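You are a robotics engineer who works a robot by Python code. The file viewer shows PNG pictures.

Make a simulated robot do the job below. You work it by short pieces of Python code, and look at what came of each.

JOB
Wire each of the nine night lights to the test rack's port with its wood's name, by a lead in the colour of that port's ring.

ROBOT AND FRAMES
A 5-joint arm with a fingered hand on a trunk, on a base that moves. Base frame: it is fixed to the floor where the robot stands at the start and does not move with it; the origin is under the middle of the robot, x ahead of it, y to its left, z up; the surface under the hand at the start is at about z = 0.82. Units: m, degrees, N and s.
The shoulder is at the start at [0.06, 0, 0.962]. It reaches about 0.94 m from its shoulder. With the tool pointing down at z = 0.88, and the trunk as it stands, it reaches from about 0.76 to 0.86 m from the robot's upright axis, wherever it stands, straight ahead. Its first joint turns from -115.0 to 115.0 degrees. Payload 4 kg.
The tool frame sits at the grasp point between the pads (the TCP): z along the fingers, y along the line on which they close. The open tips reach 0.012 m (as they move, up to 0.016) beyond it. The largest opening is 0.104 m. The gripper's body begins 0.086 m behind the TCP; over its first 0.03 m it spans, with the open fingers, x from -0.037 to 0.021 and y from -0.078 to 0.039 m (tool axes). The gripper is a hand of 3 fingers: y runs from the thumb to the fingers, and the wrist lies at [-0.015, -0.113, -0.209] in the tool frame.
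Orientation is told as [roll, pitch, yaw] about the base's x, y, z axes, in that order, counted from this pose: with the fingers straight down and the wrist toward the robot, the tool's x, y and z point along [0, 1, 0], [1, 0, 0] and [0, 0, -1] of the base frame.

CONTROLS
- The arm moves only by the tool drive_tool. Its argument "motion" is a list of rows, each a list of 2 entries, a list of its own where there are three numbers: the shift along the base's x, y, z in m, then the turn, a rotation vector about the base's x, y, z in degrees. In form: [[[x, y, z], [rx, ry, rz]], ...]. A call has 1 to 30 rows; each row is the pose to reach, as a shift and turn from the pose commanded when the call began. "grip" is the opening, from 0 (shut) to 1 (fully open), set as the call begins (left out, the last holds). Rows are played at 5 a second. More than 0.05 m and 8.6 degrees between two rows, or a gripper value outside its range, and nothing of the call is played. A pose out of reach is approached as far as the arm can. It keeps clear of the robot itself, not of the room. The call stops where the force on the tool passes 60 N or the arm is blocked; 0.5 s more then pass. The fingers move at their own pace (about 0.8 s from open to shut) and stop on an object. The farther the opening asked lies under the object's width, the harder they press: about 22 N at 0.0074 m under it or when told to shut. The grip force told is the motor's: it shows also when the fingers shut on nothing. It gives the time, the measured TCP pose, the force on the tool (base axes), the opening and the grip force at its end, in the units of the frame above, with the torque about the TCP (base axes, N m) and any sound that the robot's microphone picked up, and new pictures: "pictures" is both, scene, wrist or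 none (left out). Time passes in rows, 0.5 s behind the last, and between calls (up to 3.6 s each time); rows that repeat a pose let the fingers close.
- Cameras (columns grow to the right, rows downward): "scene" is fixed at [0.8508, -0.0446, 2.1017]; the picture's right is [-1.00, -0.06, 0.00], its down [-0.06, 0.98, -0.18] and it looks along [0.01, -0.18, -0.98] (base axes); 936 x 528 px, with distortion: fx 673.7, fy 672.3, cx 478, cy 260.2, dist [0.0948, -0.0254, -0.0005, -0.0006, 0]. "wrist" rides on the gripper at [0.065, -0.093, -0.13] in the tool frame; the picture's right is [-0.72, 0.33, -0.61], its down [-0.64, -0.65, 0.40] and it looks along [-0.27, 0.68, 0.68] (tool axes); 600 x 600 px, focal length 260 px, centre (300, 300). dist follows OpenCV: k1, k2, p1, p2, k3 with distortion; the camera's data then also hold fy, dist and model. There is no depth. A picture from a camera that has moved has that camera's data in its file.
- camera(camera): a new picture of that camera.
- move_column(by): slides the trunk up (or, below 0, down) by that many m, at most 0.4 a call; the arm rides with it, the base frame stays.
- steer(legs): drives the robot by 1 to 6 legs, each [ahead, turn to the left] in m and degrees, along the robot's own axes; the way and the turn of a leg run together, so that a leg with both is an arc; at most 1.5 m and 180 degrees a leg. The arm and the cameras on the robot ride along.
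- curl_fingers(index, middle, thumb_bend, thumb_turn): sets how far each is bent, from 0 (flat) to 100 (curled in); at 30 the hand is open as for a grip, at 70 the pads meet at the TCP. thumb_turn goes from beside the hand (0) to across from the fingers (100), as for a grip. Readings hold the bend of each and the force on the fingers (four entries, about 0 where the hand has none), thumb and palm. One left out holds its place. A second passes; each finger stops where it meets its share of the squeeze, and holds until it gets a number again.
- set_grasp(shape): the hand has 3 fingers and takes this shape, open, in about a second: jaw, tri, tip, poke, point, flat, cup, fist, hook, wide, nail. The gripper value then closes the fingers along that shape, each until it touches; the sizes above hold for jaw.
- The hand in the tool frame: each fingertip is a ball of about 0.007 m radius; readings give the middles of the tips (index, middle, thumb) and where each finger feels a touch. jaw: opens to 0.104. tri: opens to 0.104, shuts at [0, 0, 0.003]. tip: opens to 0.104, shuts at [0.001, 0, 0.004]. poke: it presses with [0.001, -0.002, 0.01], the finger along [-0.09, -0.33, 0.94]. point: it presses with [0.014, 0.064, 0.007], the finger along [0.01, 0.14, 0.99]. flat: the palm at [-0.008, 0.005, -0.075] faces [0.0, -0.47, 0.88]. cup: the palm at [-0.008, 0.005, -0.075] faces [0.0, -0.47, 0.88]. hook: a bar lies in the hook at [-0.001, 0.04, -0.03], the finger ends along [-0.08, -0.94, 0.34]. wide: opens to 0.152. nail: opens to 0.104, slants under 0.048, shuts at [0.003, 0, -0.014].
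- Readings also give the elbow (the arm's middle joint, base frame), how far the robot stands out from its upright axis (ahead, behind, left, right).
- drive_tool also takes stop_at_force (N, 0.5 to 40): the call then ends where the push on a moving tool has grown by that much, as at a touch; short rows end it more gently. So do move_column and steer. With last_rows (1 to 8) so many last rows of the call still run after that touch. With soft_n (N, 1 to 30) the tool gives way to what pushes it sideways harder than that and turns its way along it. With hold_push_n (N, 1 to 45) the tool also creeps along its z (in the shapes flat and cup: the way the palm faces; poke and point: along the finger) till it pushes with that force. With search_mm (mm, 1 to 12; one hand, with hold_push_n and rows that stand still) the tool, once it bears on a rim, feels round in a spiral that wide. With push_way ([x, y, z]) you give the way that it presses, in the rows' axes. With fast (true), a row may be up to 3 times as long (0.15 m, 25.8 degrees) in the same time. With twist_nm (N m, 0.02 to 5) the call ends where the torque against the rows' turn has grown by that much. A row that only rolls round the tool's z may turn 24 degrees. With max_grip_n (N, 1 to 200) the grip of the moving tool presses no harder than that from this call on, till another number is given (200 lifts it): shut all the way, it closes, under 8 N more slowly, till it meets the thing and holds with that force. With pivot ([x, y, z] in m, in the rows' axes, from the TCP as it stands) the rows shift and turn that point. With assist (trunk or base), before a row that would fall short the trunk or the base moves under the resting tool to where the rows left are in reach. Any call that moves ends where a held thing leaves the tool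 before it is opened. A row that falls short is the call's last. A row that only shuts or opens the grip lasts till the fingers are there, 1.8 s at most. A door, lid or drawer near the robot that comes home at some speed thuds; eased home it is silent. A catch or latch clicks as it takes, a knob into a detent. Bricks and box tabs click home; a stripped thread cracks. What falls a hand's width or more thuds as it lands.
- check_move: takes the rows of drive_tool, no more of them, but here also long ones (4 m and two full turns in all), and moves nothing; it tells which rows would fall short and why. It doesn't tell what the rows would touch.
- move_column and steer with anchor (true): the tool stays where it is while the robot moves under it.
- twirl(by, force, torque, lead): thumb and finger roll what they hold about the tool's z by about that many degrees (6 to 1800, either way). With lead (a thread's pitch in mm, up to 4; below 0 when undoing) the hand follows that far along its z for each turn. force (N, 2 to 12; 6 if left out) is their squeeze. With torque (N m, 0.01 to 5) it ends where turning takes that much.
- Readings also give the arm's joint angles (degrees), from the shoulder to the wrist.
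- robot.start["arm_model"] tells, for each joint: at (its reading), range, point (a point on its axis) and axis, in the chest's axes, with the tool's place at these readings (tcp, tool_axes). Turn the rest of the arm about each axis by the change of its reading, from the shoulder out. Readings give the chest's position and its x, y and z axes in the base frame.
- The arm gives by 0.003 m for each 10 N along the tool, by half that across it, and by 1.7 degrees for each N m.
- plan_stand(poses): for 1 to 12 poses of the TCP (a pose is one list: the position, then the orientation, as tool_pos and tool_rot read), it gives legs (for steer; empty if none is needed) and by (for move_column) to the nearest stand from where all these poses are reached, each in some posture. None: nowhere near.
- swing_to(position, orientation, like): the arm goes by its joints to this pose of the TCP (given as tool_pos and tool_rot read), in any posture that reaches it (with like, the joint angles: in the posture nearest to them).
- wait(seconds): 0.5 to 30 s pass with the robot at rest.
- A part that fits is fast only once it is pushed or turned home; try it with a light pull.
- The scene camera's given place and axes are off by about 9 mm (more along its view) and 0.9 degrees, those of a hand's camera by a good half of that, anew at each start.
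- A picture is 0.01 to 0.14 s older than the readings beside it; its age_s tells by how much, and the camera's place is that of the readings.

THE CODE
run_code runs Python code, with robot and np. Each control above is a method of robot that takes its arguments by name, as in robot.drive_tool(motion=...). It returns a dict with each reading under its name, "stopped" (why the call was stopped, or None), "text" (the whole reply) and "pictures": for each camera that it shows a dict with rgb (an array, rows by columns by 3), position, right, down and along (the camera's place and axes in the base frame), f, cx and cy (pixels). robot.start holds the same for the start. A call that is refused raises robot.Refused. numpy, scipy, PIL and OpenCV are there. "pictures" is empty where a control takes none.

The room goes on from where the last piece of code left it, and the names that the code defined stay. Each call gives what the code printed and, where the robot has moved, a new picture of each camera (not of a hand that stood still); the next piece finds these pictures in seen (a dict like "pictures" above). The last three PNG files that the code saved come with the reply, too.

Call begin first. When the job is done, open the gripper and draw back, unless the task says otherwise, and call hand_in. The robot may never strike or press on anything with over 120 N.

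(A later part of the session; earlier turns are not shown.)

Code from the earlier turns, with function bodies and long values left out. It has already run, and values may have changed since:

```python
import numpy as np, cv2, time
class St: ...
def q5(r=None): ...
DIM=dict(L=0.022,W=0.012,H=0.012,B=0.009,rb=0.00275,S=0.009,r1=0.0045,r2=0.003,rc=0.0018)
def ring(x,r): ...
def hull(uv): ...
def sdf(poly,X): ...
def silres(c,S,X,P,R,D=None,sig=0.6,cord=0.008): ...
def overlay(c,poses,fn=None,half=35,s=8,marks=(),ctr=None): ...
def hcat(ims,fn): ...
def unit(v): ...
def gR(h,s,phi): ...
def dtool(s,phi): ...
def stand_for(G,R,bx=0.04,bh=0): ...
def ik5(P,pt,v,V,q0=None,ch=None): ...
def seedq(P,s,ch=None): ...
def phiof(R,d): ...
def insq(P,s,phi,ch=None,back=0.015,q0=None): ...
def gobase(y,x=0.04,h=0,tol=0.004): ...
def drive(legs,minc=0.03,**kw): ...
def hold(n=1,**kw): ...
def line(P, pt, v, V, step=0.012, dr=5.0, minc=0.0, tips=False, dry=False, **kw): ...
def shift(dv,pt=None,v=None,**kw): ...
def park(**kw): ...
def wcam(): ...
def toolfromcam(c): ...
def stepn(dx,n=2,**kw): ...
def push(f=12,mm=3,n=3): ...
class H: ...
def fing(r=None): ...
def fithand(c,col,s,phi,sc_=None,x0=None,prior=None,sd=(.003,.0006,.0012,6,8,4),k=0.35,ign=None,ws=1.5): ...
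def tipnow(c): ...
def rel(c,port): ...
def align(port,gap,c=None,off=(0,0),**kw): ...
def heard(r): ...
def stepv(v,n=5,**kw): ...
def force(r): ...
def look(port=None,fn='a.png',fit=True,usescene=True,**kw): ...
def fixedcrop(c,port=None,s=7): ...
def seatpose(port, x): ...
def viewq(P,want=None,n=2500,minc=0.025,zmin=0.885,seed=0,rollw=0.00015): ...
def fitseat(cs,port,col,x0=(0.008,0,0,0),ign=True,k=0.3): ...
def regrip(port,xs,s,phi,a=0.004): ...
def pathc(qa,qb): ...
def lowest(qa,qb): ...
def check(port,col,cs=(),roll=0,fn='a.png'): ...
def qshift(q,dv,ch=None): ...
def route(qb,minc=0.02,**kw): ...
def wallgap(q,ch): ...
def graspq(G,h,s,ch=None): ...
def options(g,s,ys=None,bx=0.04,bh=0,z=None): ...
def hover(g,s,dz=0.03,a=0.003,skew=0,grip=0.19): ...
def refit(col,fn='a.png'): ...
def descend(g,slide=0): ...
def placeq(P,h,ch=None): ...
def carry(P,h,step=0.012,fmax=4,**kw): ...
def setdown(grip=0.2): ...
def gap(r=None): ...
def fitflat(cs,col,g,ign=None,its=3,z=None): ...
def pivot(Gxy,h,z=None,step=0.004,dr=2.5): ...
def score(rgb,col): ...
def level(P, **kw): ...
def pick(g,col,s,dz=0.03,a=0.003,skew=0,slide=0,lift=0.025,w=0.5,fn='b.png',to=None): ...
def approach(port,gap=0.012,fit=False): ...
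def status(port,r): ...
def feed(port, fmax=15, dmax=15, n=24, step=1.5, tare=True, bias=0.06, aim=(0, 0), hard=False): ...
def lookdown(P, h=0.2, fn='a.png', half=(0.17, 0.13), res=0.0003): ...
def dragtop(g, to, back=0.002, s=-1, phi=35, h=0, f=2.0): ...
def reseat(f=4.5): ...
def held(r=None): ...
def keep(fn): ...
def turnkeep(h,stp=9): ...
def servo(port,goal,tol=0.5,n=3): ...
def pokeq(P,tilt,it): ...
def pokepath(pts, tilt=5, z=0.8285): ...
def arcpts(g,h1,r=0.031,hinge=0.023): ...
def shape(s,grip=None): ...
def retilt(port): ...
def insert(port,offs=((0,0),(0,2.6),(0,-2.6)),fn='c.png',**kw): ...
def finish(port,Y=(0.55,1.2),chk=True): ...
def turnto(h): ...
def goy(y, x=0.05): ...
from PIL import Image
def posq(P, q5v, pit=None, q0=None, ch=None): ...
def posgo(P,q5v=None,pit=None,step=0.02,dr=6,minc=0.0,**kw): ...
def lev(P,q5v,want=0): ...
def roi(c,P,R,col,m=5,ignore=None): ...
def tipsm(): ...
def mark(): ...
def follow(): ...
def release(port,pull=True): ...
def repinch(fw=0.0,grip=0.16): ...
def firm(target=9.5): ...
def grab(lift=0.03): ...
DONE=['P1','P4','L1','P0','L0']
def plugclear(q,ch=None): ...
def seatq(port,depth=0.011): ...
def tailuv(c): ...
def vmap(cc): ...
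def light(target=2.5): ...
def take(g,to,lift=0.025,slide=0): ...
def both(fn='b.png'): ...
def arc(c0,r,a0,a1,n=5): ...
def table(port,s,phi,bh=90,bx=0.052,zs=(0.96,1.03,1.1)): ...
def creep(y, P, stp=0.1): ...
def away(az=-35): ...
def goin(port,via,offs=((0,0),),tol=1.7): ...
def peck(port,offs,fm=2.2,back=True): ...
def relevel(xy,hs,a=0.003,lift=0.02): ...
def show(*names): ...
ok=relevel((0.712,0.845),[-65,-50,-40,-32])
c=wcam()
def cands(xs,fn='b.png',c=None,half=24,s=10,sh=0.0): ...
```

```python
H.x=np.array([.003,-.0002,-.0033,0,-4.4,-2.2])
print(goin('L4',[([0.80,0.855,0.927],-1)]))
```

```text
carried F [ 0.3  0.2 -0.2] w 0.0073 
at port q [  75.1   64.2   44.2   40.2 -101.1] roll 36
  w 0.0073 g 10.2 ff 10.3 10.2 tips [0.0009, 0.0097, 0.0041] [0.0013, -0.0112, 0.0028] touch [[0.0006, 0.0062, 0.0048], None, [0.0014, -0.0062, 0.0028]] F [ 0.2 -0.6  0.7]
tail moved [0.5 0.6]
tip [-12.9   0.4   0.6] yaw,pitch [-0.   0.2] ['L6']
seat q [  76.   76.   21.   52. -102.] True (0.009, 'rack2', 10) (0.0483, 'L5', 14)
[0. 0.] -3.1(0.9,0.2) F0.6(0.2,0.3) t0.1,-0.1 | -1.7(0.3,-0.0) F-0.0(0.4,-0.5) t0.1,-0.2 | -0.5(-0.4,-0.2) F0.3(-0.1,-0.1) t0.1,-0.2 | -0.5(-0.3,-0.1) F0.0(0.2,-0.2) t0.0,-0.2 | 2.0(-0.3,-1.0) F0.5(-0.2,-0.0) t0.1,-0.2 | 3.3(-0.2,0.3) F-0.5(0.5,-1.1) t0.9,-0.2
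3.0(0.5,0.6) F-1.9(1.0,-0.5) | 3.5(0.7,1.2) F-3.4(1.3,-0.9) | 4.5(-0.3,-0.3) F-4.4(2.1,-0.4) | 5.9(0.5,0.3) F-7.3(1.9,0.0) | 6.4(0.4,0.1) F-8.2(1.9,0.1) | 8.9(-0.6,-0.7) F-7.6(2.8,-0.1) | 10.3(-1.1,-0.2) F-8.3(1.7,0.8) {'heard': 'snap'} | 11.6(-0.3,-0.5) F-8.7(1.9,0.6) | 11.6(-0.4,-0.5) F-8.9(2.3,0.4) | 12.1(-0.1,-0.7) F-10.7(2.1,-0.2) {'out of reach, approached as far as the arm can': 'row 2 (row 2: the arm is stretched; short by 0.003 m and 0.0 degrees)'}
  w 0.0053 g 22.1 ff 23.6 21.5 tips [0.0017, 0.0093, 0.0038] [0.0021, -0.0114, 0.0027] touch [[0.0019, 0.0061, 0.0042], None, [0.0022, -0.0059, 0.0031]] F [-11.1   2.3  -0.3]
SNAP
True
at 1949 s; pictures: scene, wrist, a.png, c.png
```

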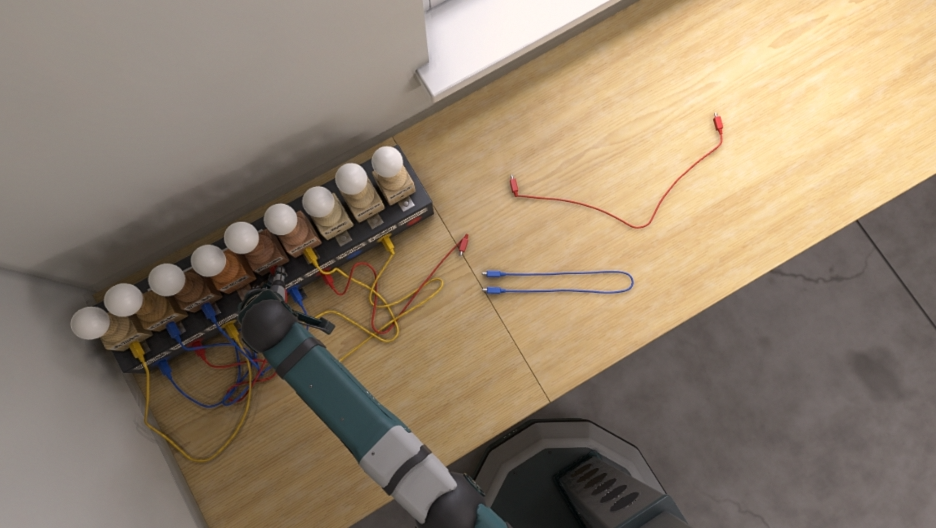

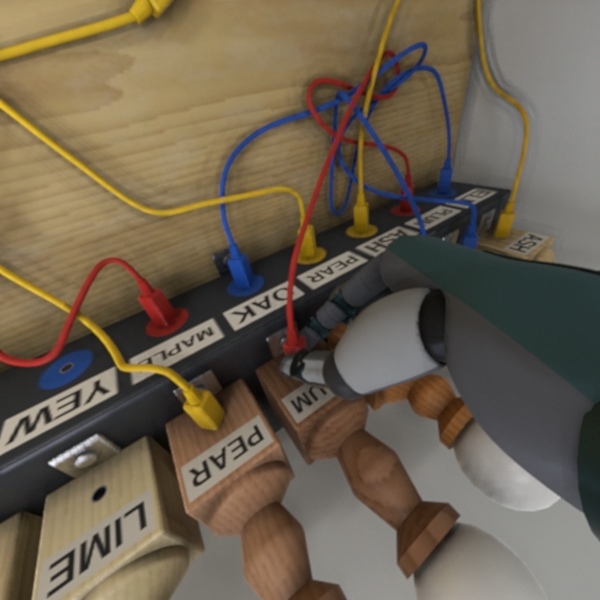

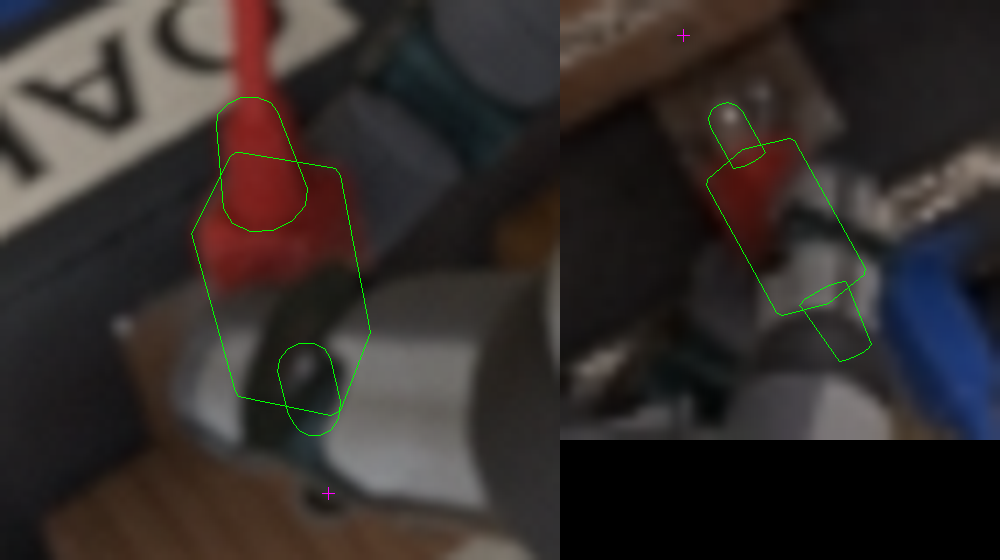

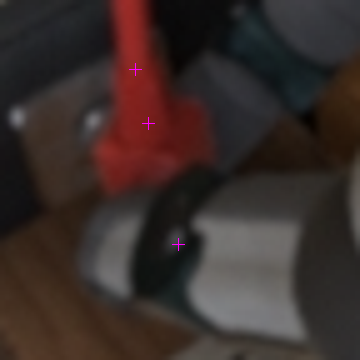

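```python
c1=release('L4')
check('L4','r',[c1],-36)
away(); L=survey('b.png',Y=(0.3,1.2),res=0.0006)
```

```text
light pull [3.3 1.6 0.4] {}
L4 depth 10.7 roll -36 pitch -5.5 yaw 1.2 0.207
0 r 0.8156 0.7965 4 0.76 | 1 r 0.7919 0.3969 -18 0.72 | 2 r 0.7424 0.5427 128 0.71 | 3 r 0.8096 1.0562 8 0.69 | 4 y 0.6605 0.8743 115 0.88 | 5 y 0.8191 0.9257 -1 0.75 | 6 y 0.8194 0.6634 -12 0.7 | 7 y 0.8230 0.9903 1 0.65 | 8 b 0.6364 0.5381 57 0.9 | 9 b 0.6635 0.5219 58 0.89 | 10 b 0.8231 0.8588 -6 0.62 |
at 1969 s; pictures: scene, wrist, a.png, b.png
```

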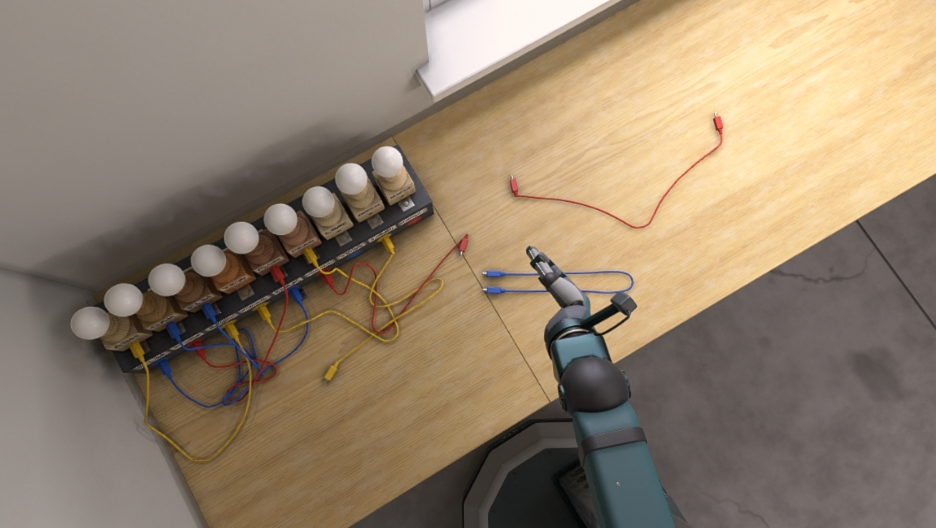

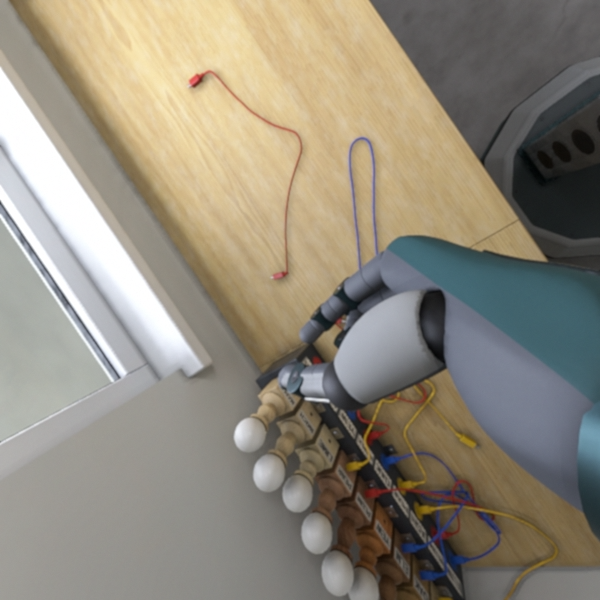

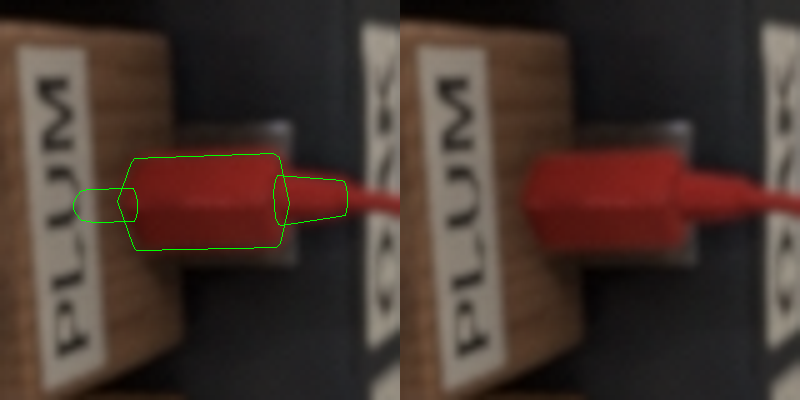

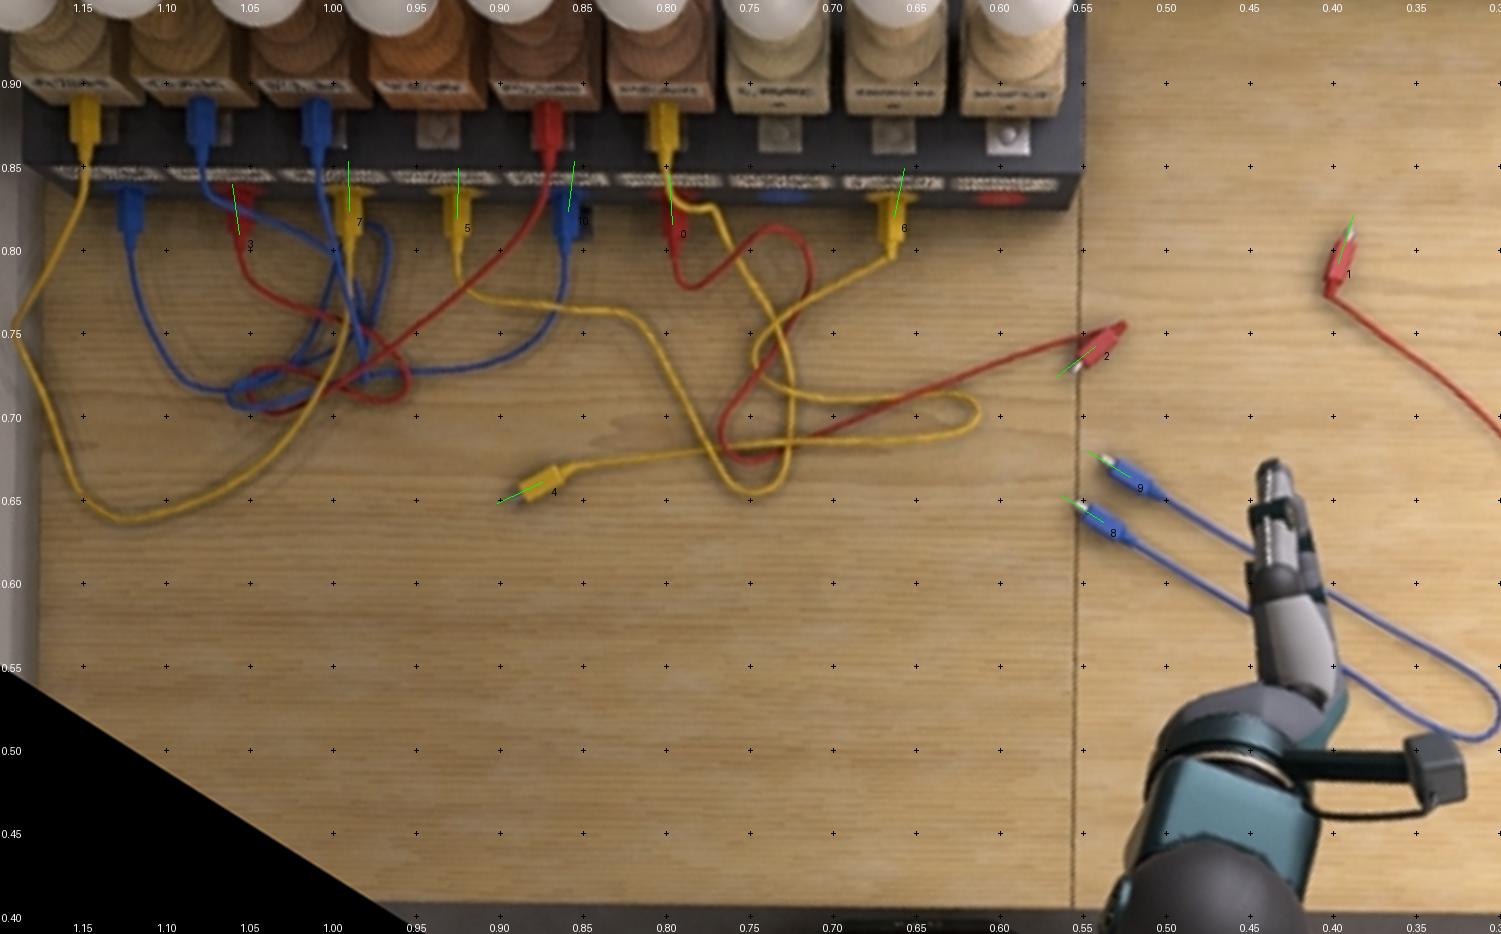

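```python
DONE.append('L4')
g=np.array([0.7919,0.3969,-18])
for z in (1.0975,1.03):
    print(z); options(g,-1,ys=[0.0,0.05,0.1,0.15],bx=0.05,bh=90,z=z)
print('skew'); options(g+[0,0,-10],-1,ys=[0.05,0.1,0.15,0.2],bx=0.05,bh=90,z=1.0975)
table('P8',-1,45); table('P8',1,45); table('P6',1,45); table('L3',1,50); table('L3',-1,45)
```

```text
1.0975
0.0 (array([ 64.,  70.,  61., -10., -64.]), np.float64(50.6), (0.0089, 'bench', 10))
0.05 (array([ 67.,  67.,  72., -25., -70.]), np.float64(59.1), (-0.0033, 'bench', 0))
0.1 None
0.15 None
1.03
0.0 (array([ 64.,  62.,  64.,  -6., -64.]), np.float64(50.6), (0.0089, 'bench', 10))
0.05 (array([ 67.,  59.,  76., -20., -70.]), np.float64(59.1), (-0.0033, 'bench', 0))
0.1 None
0.15 None
skew
0.05 (array([ 67.,  68.,  60.,   1., -53.]), np.float64(38.3), (0.0116, 'bench', 10))
0.1 (array([ 71.,  64.,  70.,  -9., -58.]), np.float64(43.8), (0.0105, 'bench', 10))
0.15 (array([ 74.,  62.,  78., -20., -64.]), np.float64(51.0), (0.0088, 'bench', 10))
0.2 (array([ 77.,  63.,  84., -34., -72.]), np.float64(61.0), (-0.0082, 'bench', 0))
P8 -1 45 0.96 0.45:-- | 0.40:-- | 0.35:r28 q3=37 c17 | 0.30:r31 q3=46 c17 | 0.25:r34 q3=53 c17 | 0.20:r36 q3=57 c17 | 0.10:r42 q3=63 c17
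P8 -1 45 1.03 0.45:-- | 0.40:r26 q3=26 c17 | 0.35:r28 q3=41 c17 | 0.30:r31 q3=49 c17 | 0.25:r34 q3=55 c17 | 0.20:r36 q3=60 c17 | 0.10:r42 q3=65 c17
P8 -1 45 1.1 0.45:-- | 0.40:r26 q3=23 c17 | 0.35:r28 q3=40 c17 | 0.30:r31 q3=49 c17 | 0.25:r34 q3=55 c17 | 0.20:r36 q3=59 c17 | 0.10:r42 q3=65 c17
P8 1 45 0.96 0.00:r42 q3=71 c16 | -0.10:r37 q3=66 c16 | -0.15:r34 q3=62 c16 | -0.20:r31 q3=56 c16
P8 1 45 1.03 0.00:r42 q3=73 c16 | -0.10:r37 q3=68 c16 | -0.15:r34 q3=63 c16 | -0.20:r31 q3=58 c16
P8 1 45 1.1 0.00:r42 q3=72 c16 | -0.10:r37 q3=66 c16 | -0.15:r34 q3=62 c16 | -0.20:r31 q3=56 c16
P6 1 45 0.96 0.00:r42 q3=71 c14 | -0.10:r37 q3=66 c14 | -0.15:r34 q3=61 c14 | -0.20:r31 q3=56 c14
P6 1 45 1.03 0.00:r42 q3=72 c14 | -0.10:r37 q3=67 c14 | -0.15:r34 q3=63 c14 | -0.20:r31 q3=57 c14
P6 1 45 1.1 0.00:r42 q3=71 c14 | -0.10:r37 q3=66 c14 | -0.15:r34 q3=61 c14 | -0.20:r31 q3=56 c14
L3 1 50 0.96 0.00:r45 q3=59 c2 | -0.10:r39 q3=53 c5 | -0.15:r36 q3=47 c-14 | -0.20:r33 q3=40 c-64
L3 1 50 1.03 0.00:r45 q3=63 c2 | -0.10:r39 q3=57 c5 | -0.15:r36 q3=53 c-14 | -0.20:r33 q3=46 c-64
L3 1 50 1.1 0.00:r45 q3=64 c2 | -0.10:r39 q3=59 c5 | -0.15:r36 q3=54 c-14 | -0.20:r33 q3=47 c-64
L3 -1 45 0.96 0.45:-- | 0.40:-- | 0.35:-- | 0.30:-- | 0.25:-- | 0.20:r37 q3=27 c5 | 0.10:r42 q3=39 c3
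L3 -1 45 1.03 0.45:-- | 0.40:-- | 0.35:-- | 0.30:-- | 0.25:r34 q3=30 c6 | 0.20:r37 q3=38 c5 | 0.10:r42 q3=47 c3
L3 -1 45 1.1 0.45:-- | 0.40:-- | 0.35:-- | 0.30:r32 q3=20 c7 | 0.25:r34 q3=35 c6 | 0.20:r37 q3=42 c5 | 0.10:r42 q3=50 c3
at 1969 s; pictures: none, as the robot has not moved
```

```python
route([100,5,108,25,-60])
goy(0.03)
g=np.array([0.7919,0.3969,-18])
options(g+[0,0,-5],-1)
hover(g,-1,a=0.002,skew=-5)
g=refit('r')
```

```text
base [ 0.057  0.028 90.661]
None (array([ 66.,  68.,  63.,  -5., -58.]), np.float64(43.8), (0.0105, 'bench', 10))
hover [ 66.  64.  65.  -3. -58.] phi 43.6
refit [  0.7898   0.3955 -15.6085] d [-2.1 -1.4  2.4] 0.253 4
at 1985 s; pictures: scene, wrist, a.png
```

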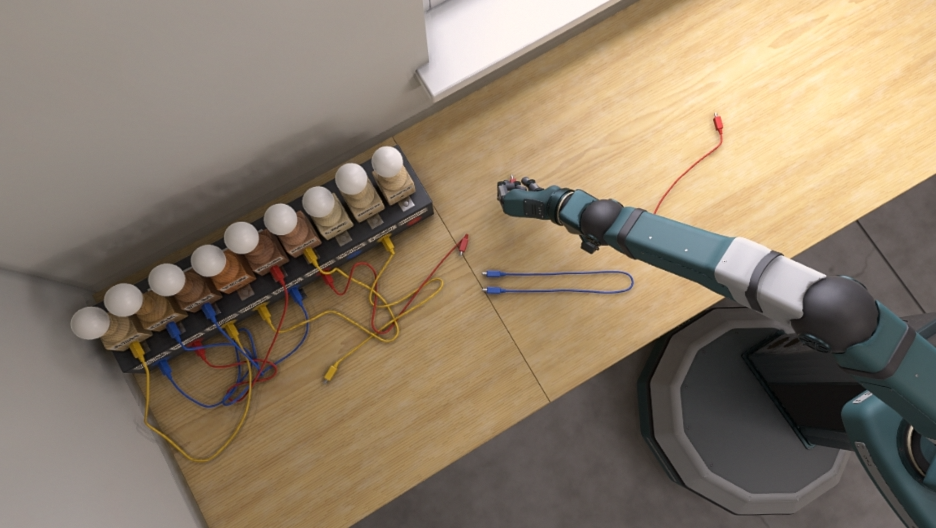

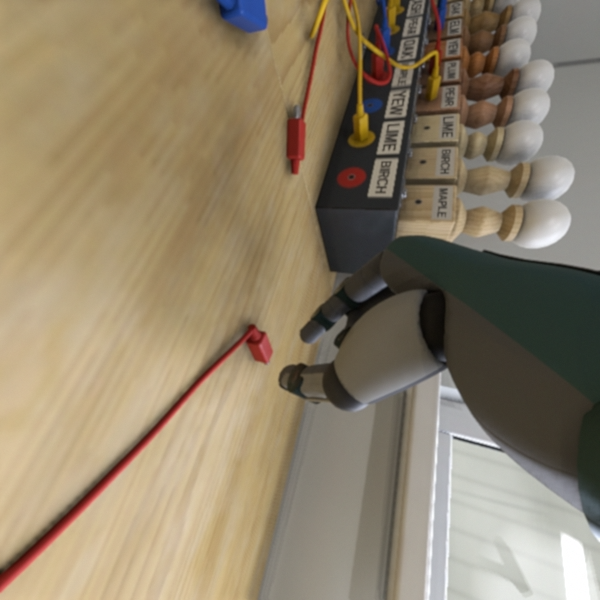

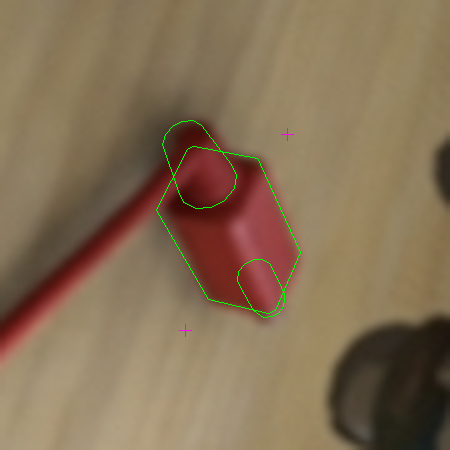

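```python
g=np.array([0.7903,0.3955,-18.0]); H.col='r'
ok=take(g,[((0.7885,0.396),-23)],lift=0.025)
print(ok,H.phi,H.x)
```

```text
down k 5 err along,left,up [ 0.6  3.3 -0.3] [0.0, 0.1, 0.0, 0.0, 1.3, 0.0]
  w 0.0078 g 3.2 ff 5.5 4.0 tips [-0.0004, 0.0134, 0.0041] [-0.0003, -0.0111, 0.0031] touch [[0.0012, 0.0099, 0.0082], None, [0.0008, -0.0062, 0.0037]] F [0.4 0.3 2. ]
pivot phi 43.6 [0.7878 0.3968 0.8282]
  w 0.008 g 3.1 ff 5.1 3.9 tips [-0.0004, 0.0134, 0.0041] [-0.0003, -0.0111, 0.0031] touch [[0.0007, 0.0103, 0.007], None, [0.0008, -0.0066, 0.0044]] F [1.1 0.1 1.6]
  w 0.0067 g 9.3 ff 8.7 8.8 tips [0.0009, 0.0116, 0.004] [-0.0001, -0.01, 0.0027] touch [[0.0005, 0.0069, 0.0038], None, [-0.0002, -0.0047, 0.0034]] F [-0.2 -0.7 -0.1]
nominal a,l,u [ 1.4  0.  -1.4] r,p,y [0. 0. 0.] | fit a,l,u [-1.2 -0.2 -2. ] r,p,y [-10.8   7.2  11.8] 0.191
True 43.600349065495955 [ 0.0014  0.     -0.0014  0.      0.      0.    ]
at 1997 s; pictures: scene, wrist, b.png
```

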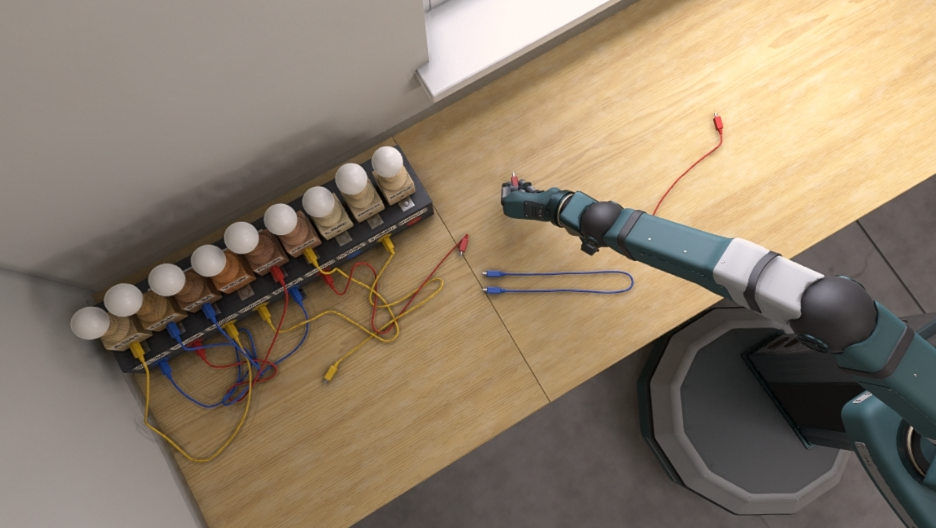

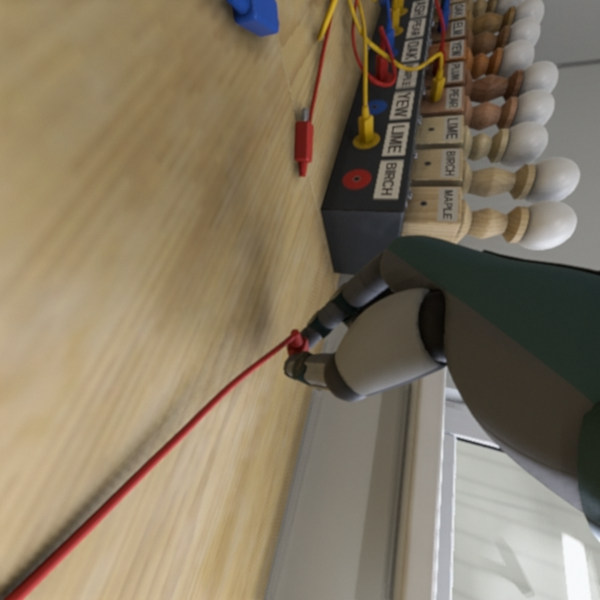

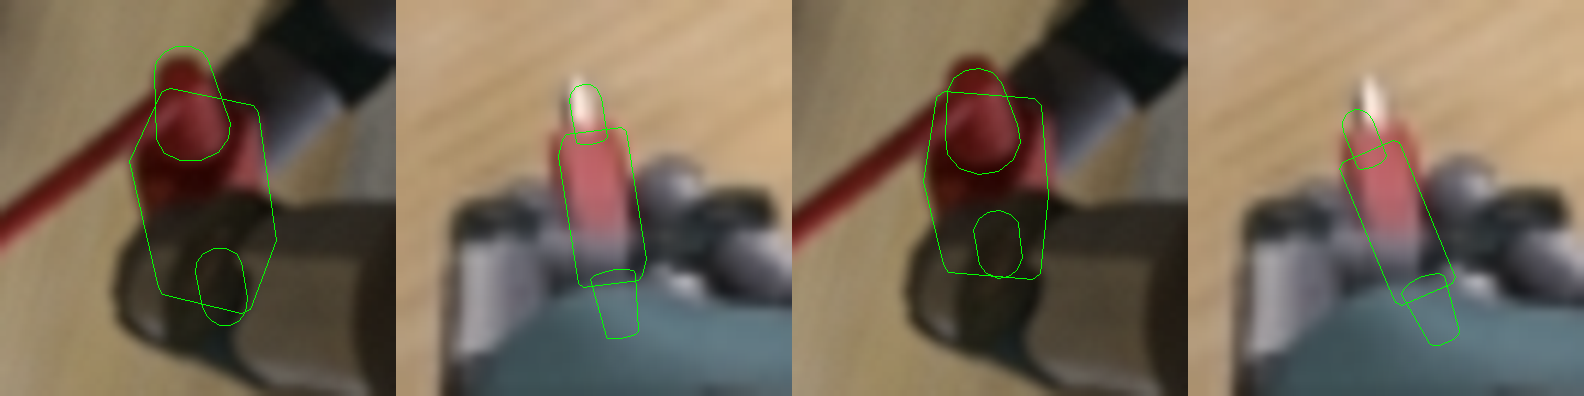

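```python
H.x=np.array([.0023,0,-.0015,0,0,0]); H.xp=H.x.copy()
posgo([0.77,0.42,0.875],step=0.01)
creep(0.31,[0.765,0.48,0.875],stp=0.095)
posgo([0.765,0.58,0.885],step=0.01)
posgo([0.76,0.635,0.89],step=0.008)
carry([0.775,0.595,0.865],-2,step=0.008)
both('b.png')
cands([H.x,np.array([.0023,0,-.0015,0,2,3]),np.array([.0035,0,-.0015,0,0,0])],fn='a.png',sh=-0.012,half=22,s=10)
```

```text
at [0.771 0.419 0.877] heading -21 pitch -0 roll -0 F [ 0.3  0.1 -0.6] True
at [0.765 0.434 0.875] heading -20 pitch -0 roll -0 F [ 0.4  0.3 -1.2] True
at [0.765 0.431 0.876] heading -27 pitch -0 roll -0 F [ 0.   0.7 -0.5] True
at [0.765 0.435 0.876] heading -33 pitch -0 roll -0 F [ 0.2  0.7 -1.2] True
base [ 0.053  0.311 90.694] True
at [0.766 0.58  0.885] heading -30 pitch -0 roll 0 F [ 0.2 -0.5 -0.1] True
at [0.758 0.635 0.889] heading -25 pitch -0 roll -0 F [-0.7 -0.5  0.4] True
carried F [ 0.5 -0.3 -0.9] w 0.0059 
nominal a,l,u [ 2.3  0.  -1.5] r,p,y [0. 0. 0.] | fit a,l,u [ 2.6  1.1 -3.5] r,p,y [-8.2  6.6  8. ] 0.194
at 2014 s; pictures: scene, wrist, b.png, a.png
```

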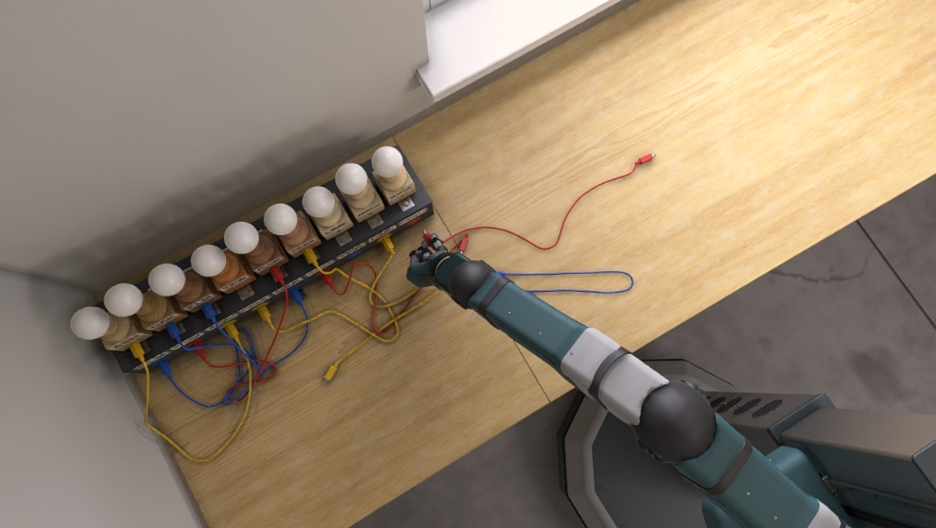

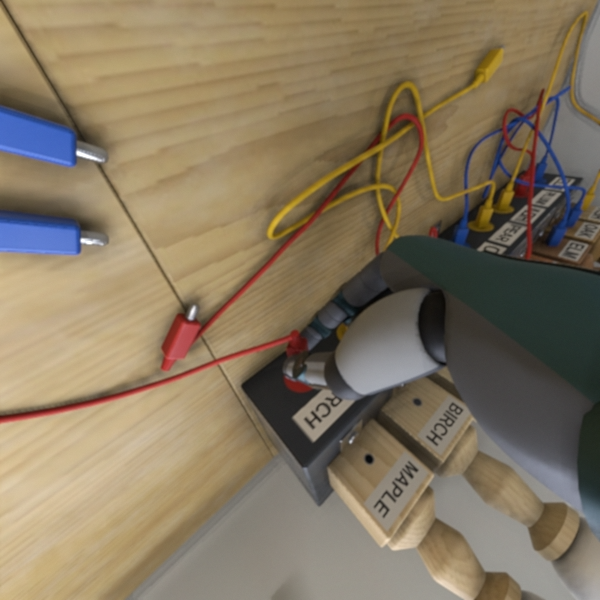

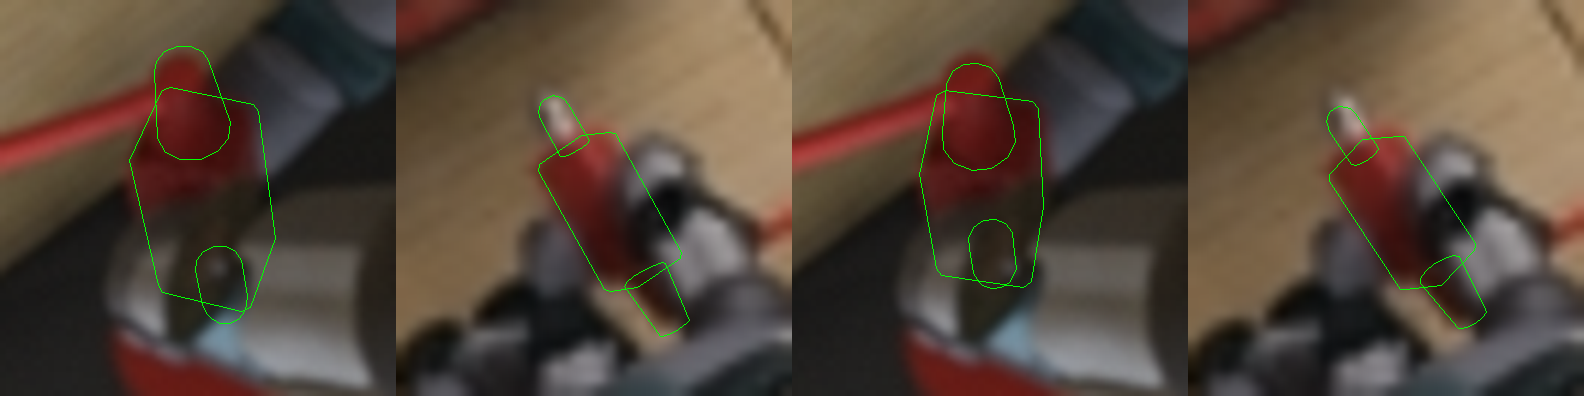

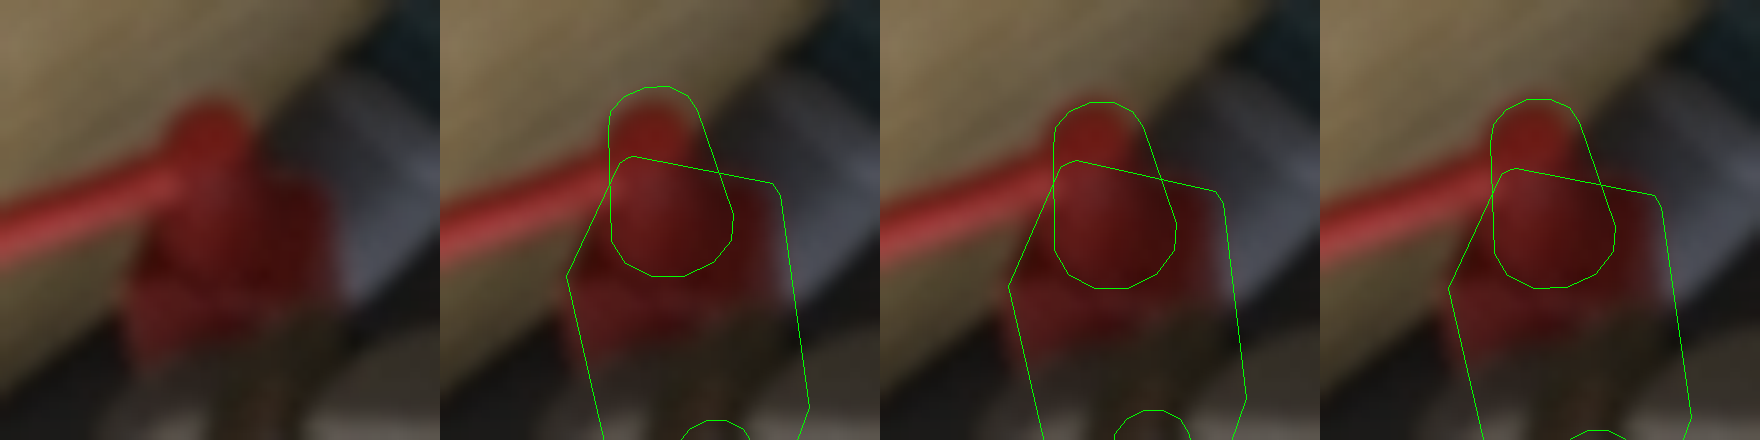

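```python
H.x=np.array([.0032,0,-.0022,0,1.2,1.0])
print(goin('P8',[]))
```

```text
at port q [ 70.3  63.4  60.9  17.8 -94.4] roll 31
  w 0.0059 g 8.8 ff 9.1 8.9 tips [0.0011, 0.0109, 0.0038] [-0.0004, -0.0095, 0.0036] touch [[-0.0004, 0.007, 0.0041], None, [-0.0001, -0.0054, 0.003]] F [0.3 0.4 0.1]
tail moved [-0.1 -0.2]
tip [-11.1   2.8  -0.2] yaw,pitch [0.3 0. ] ['L7', 'L8']
seat q [ 71.  68.  52.  23. -95.] True (0.0177, 'rack', 12) (0.0106, 'P7', 9)
[0. 0.] -0.2(-0.1,-0.1) F-0.1(-0.0,0.1) t-0.2,-0.1 | 0.6(-0.9,0.2) F0.3(-0.3,0.6) t-0.4,-0.3 | 0.6(-0.8,0.2) F-0.0(0.0,0.4) t-0.4,-0.3 | 1.5(0.2,0.3) F-1.1(-0.4,0.4) t-0.3,-0.9 | 2.8(0.4,0.3) F-1.2(-0.5,0.6) t0.3,-2.4 | 3.7(0.0,0.1) F-1.8(-0.4,0.8) t-0.5,-1.8
4.4(0.4,-0.2) F-4.1(-0.1,0.3) | 5.7(0.3,0.1) F-4.8(0.1,0.4) | 6.1(0.2,-0.1) F-6.3(0.1,0.9) | 7.1(0.3,-0.3) F-7.9(0.6,1.1) | 7.7(-0.1,-0.6) F-10.2(0.6,1.2) | 10.2(-0.4,-0.8) F-8.3(1.0,2.1) | 10.7(-0.5,-0.9) F-9.2(0.8,2.2) {'heard': 'snap'} | 12.0(-0.1,0.0) F-11.5(1.3,1.9)
  w 0.0067 g 21.5 ff 23.6 24.2 tips [0.0019, 0.0111, 0.0047] [0.0014, -0.009, 0.0022] touch [[0.0025, 0.0069, 0.0033], None, [0.0011, -0.0043, 0.0029]] F [-11.4   1.5   1.6]
SNAP
True
at 2036 s; pictures: scene, wrist, a.png, c.png
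```

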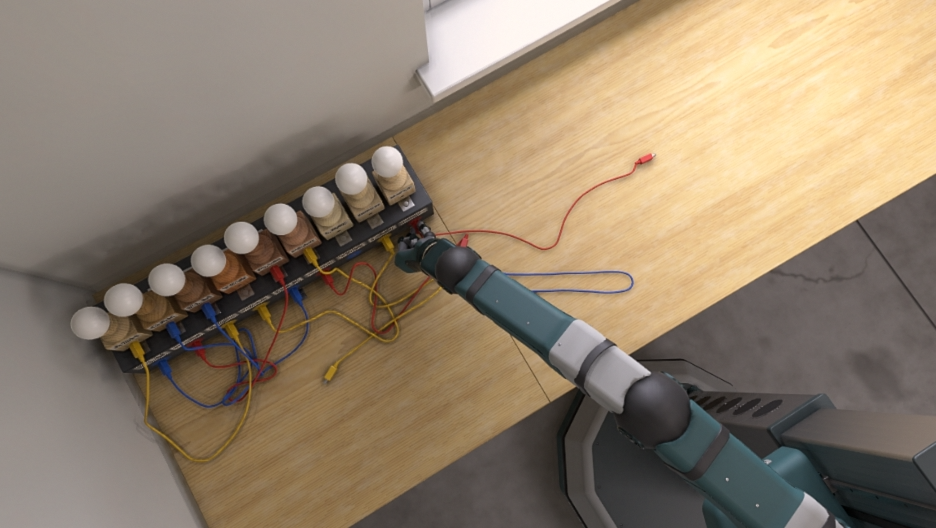

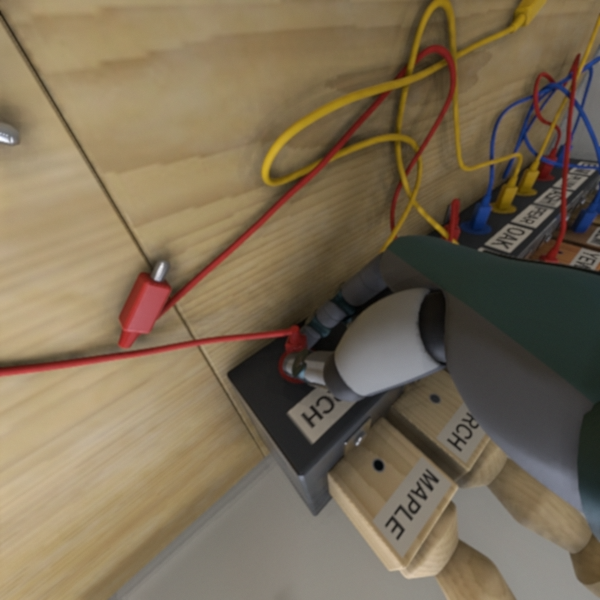

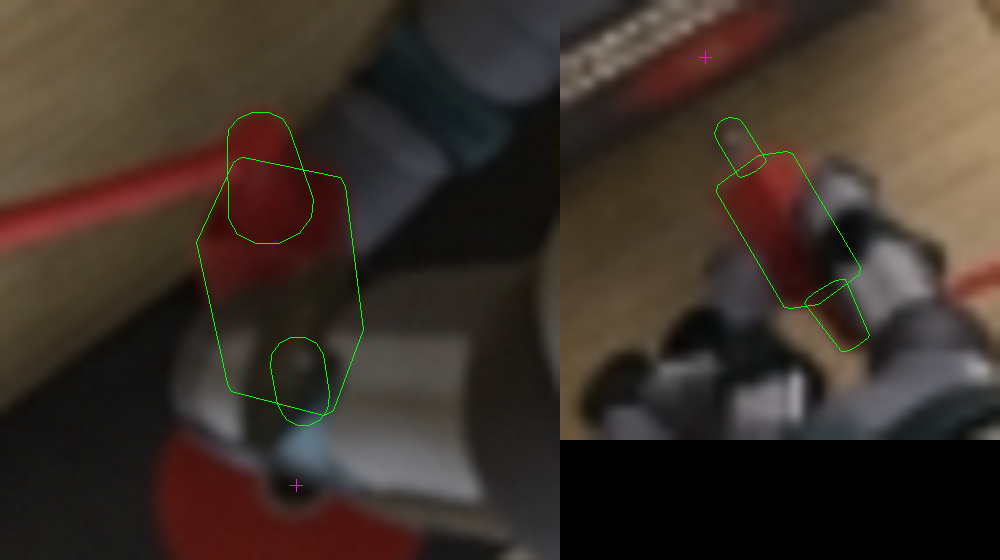

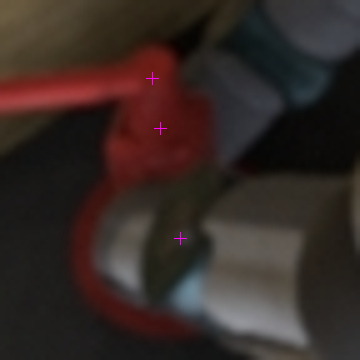

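```python
L=finish('P8',Y=(0.05,0.95)); DONE.append('P8')
```

```text
12.2(-0.1,0.0) F-13.2(1.4,2.7)
light pull [ 2.2  0.7 -0.1] {}
P8 depth 8.0 roll -33 pitch 2.6 yaw 4.1 0.182
0 r 0.7058 0.1468 -94 0.89 | 1 r 0.8155 0.7965 4 0.75 | 2 r 0.7427 0.5425 128 0.7 | 3 r 0.8200 0.5998 8 0.66 | 4 y 0.6604 0.8743 115 0.89 | 5 y 0.8189 0.9257 -1 0.75 | 6 y 0.8193 0.6635 -12 0.7 | 7 b 0.6364 0.5382 57 0.9 | 8 b 0.6634 0.5219 58 0.89 |
at 2052 s; pictures: scene, wrist, a.png, b.png
```

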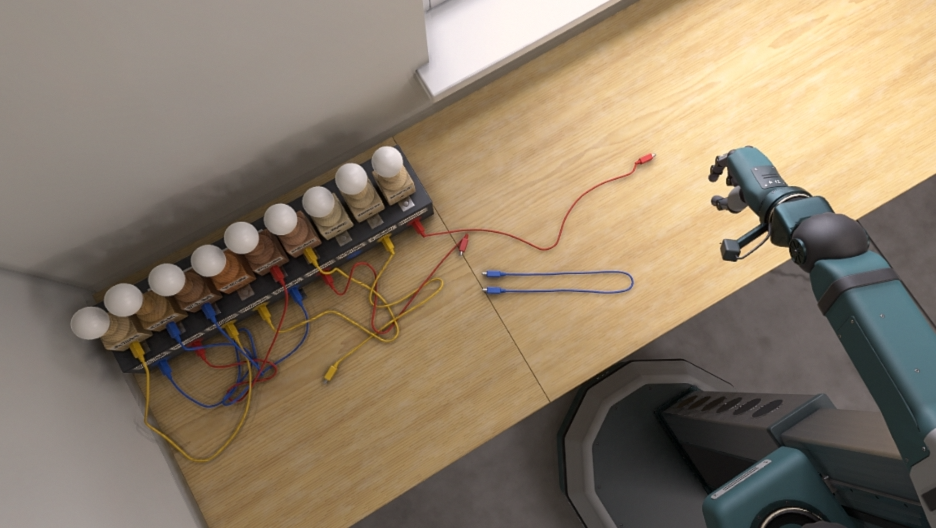

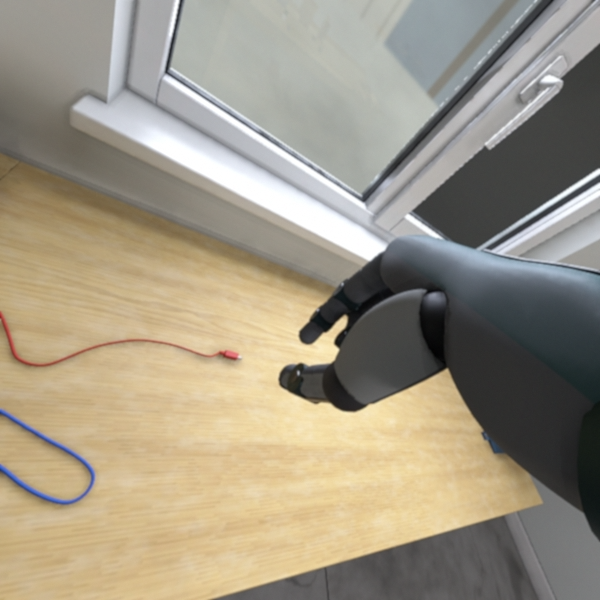

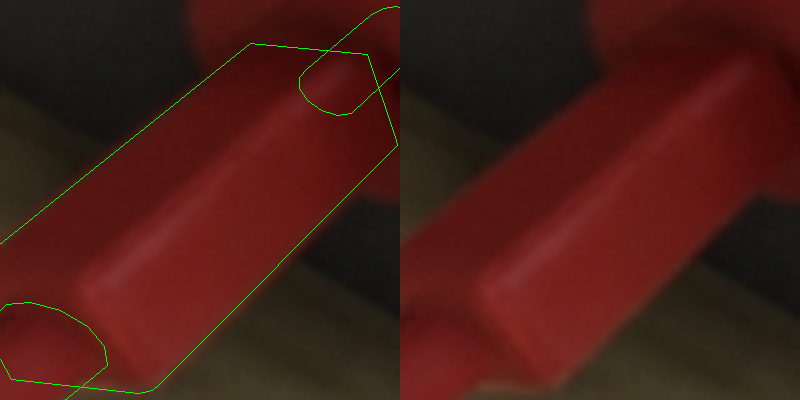

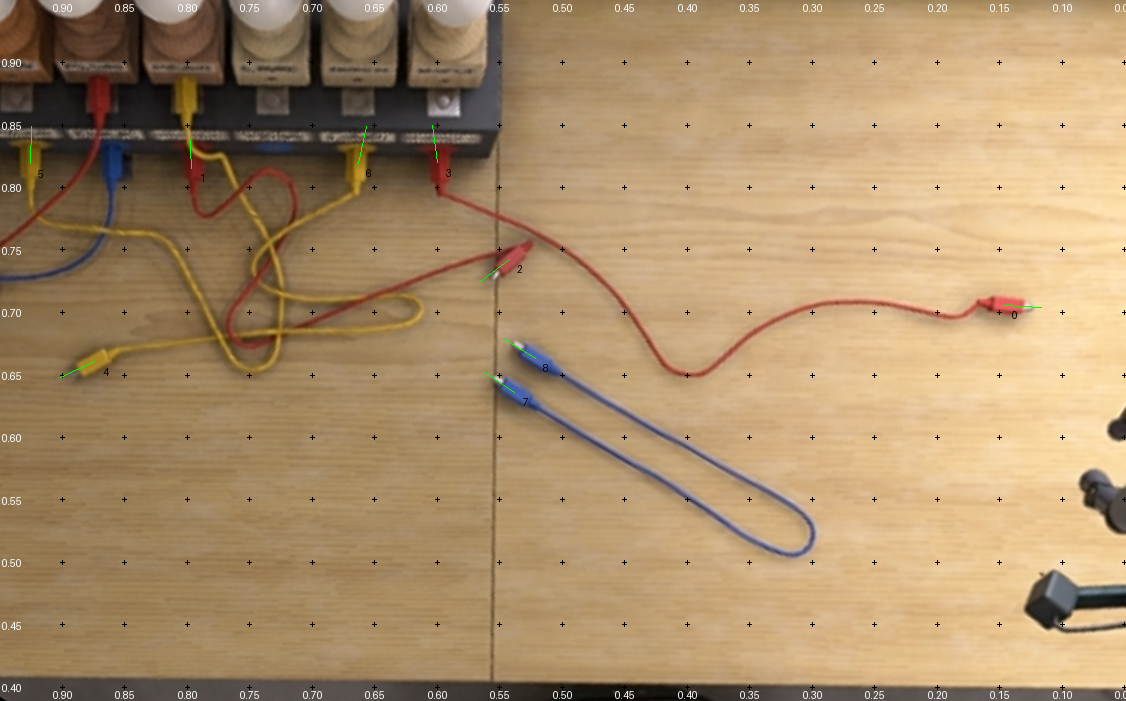

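```python
route([95,5,108,25,q5()[4]]); goy(0.56)
c1=lookdown([0.735,0.70],h=0.17,fn='a.png',half=(0.11,0.2),res=0.0003)
Image.fromarray(c1['rgb']).resize((1200,1200),Image.BICUBIC).save('b.png')
```

```text
base [ 0.05   0.562 90.669]
at 2060 s; pictures: scene, wrist, a.png, b.png
```

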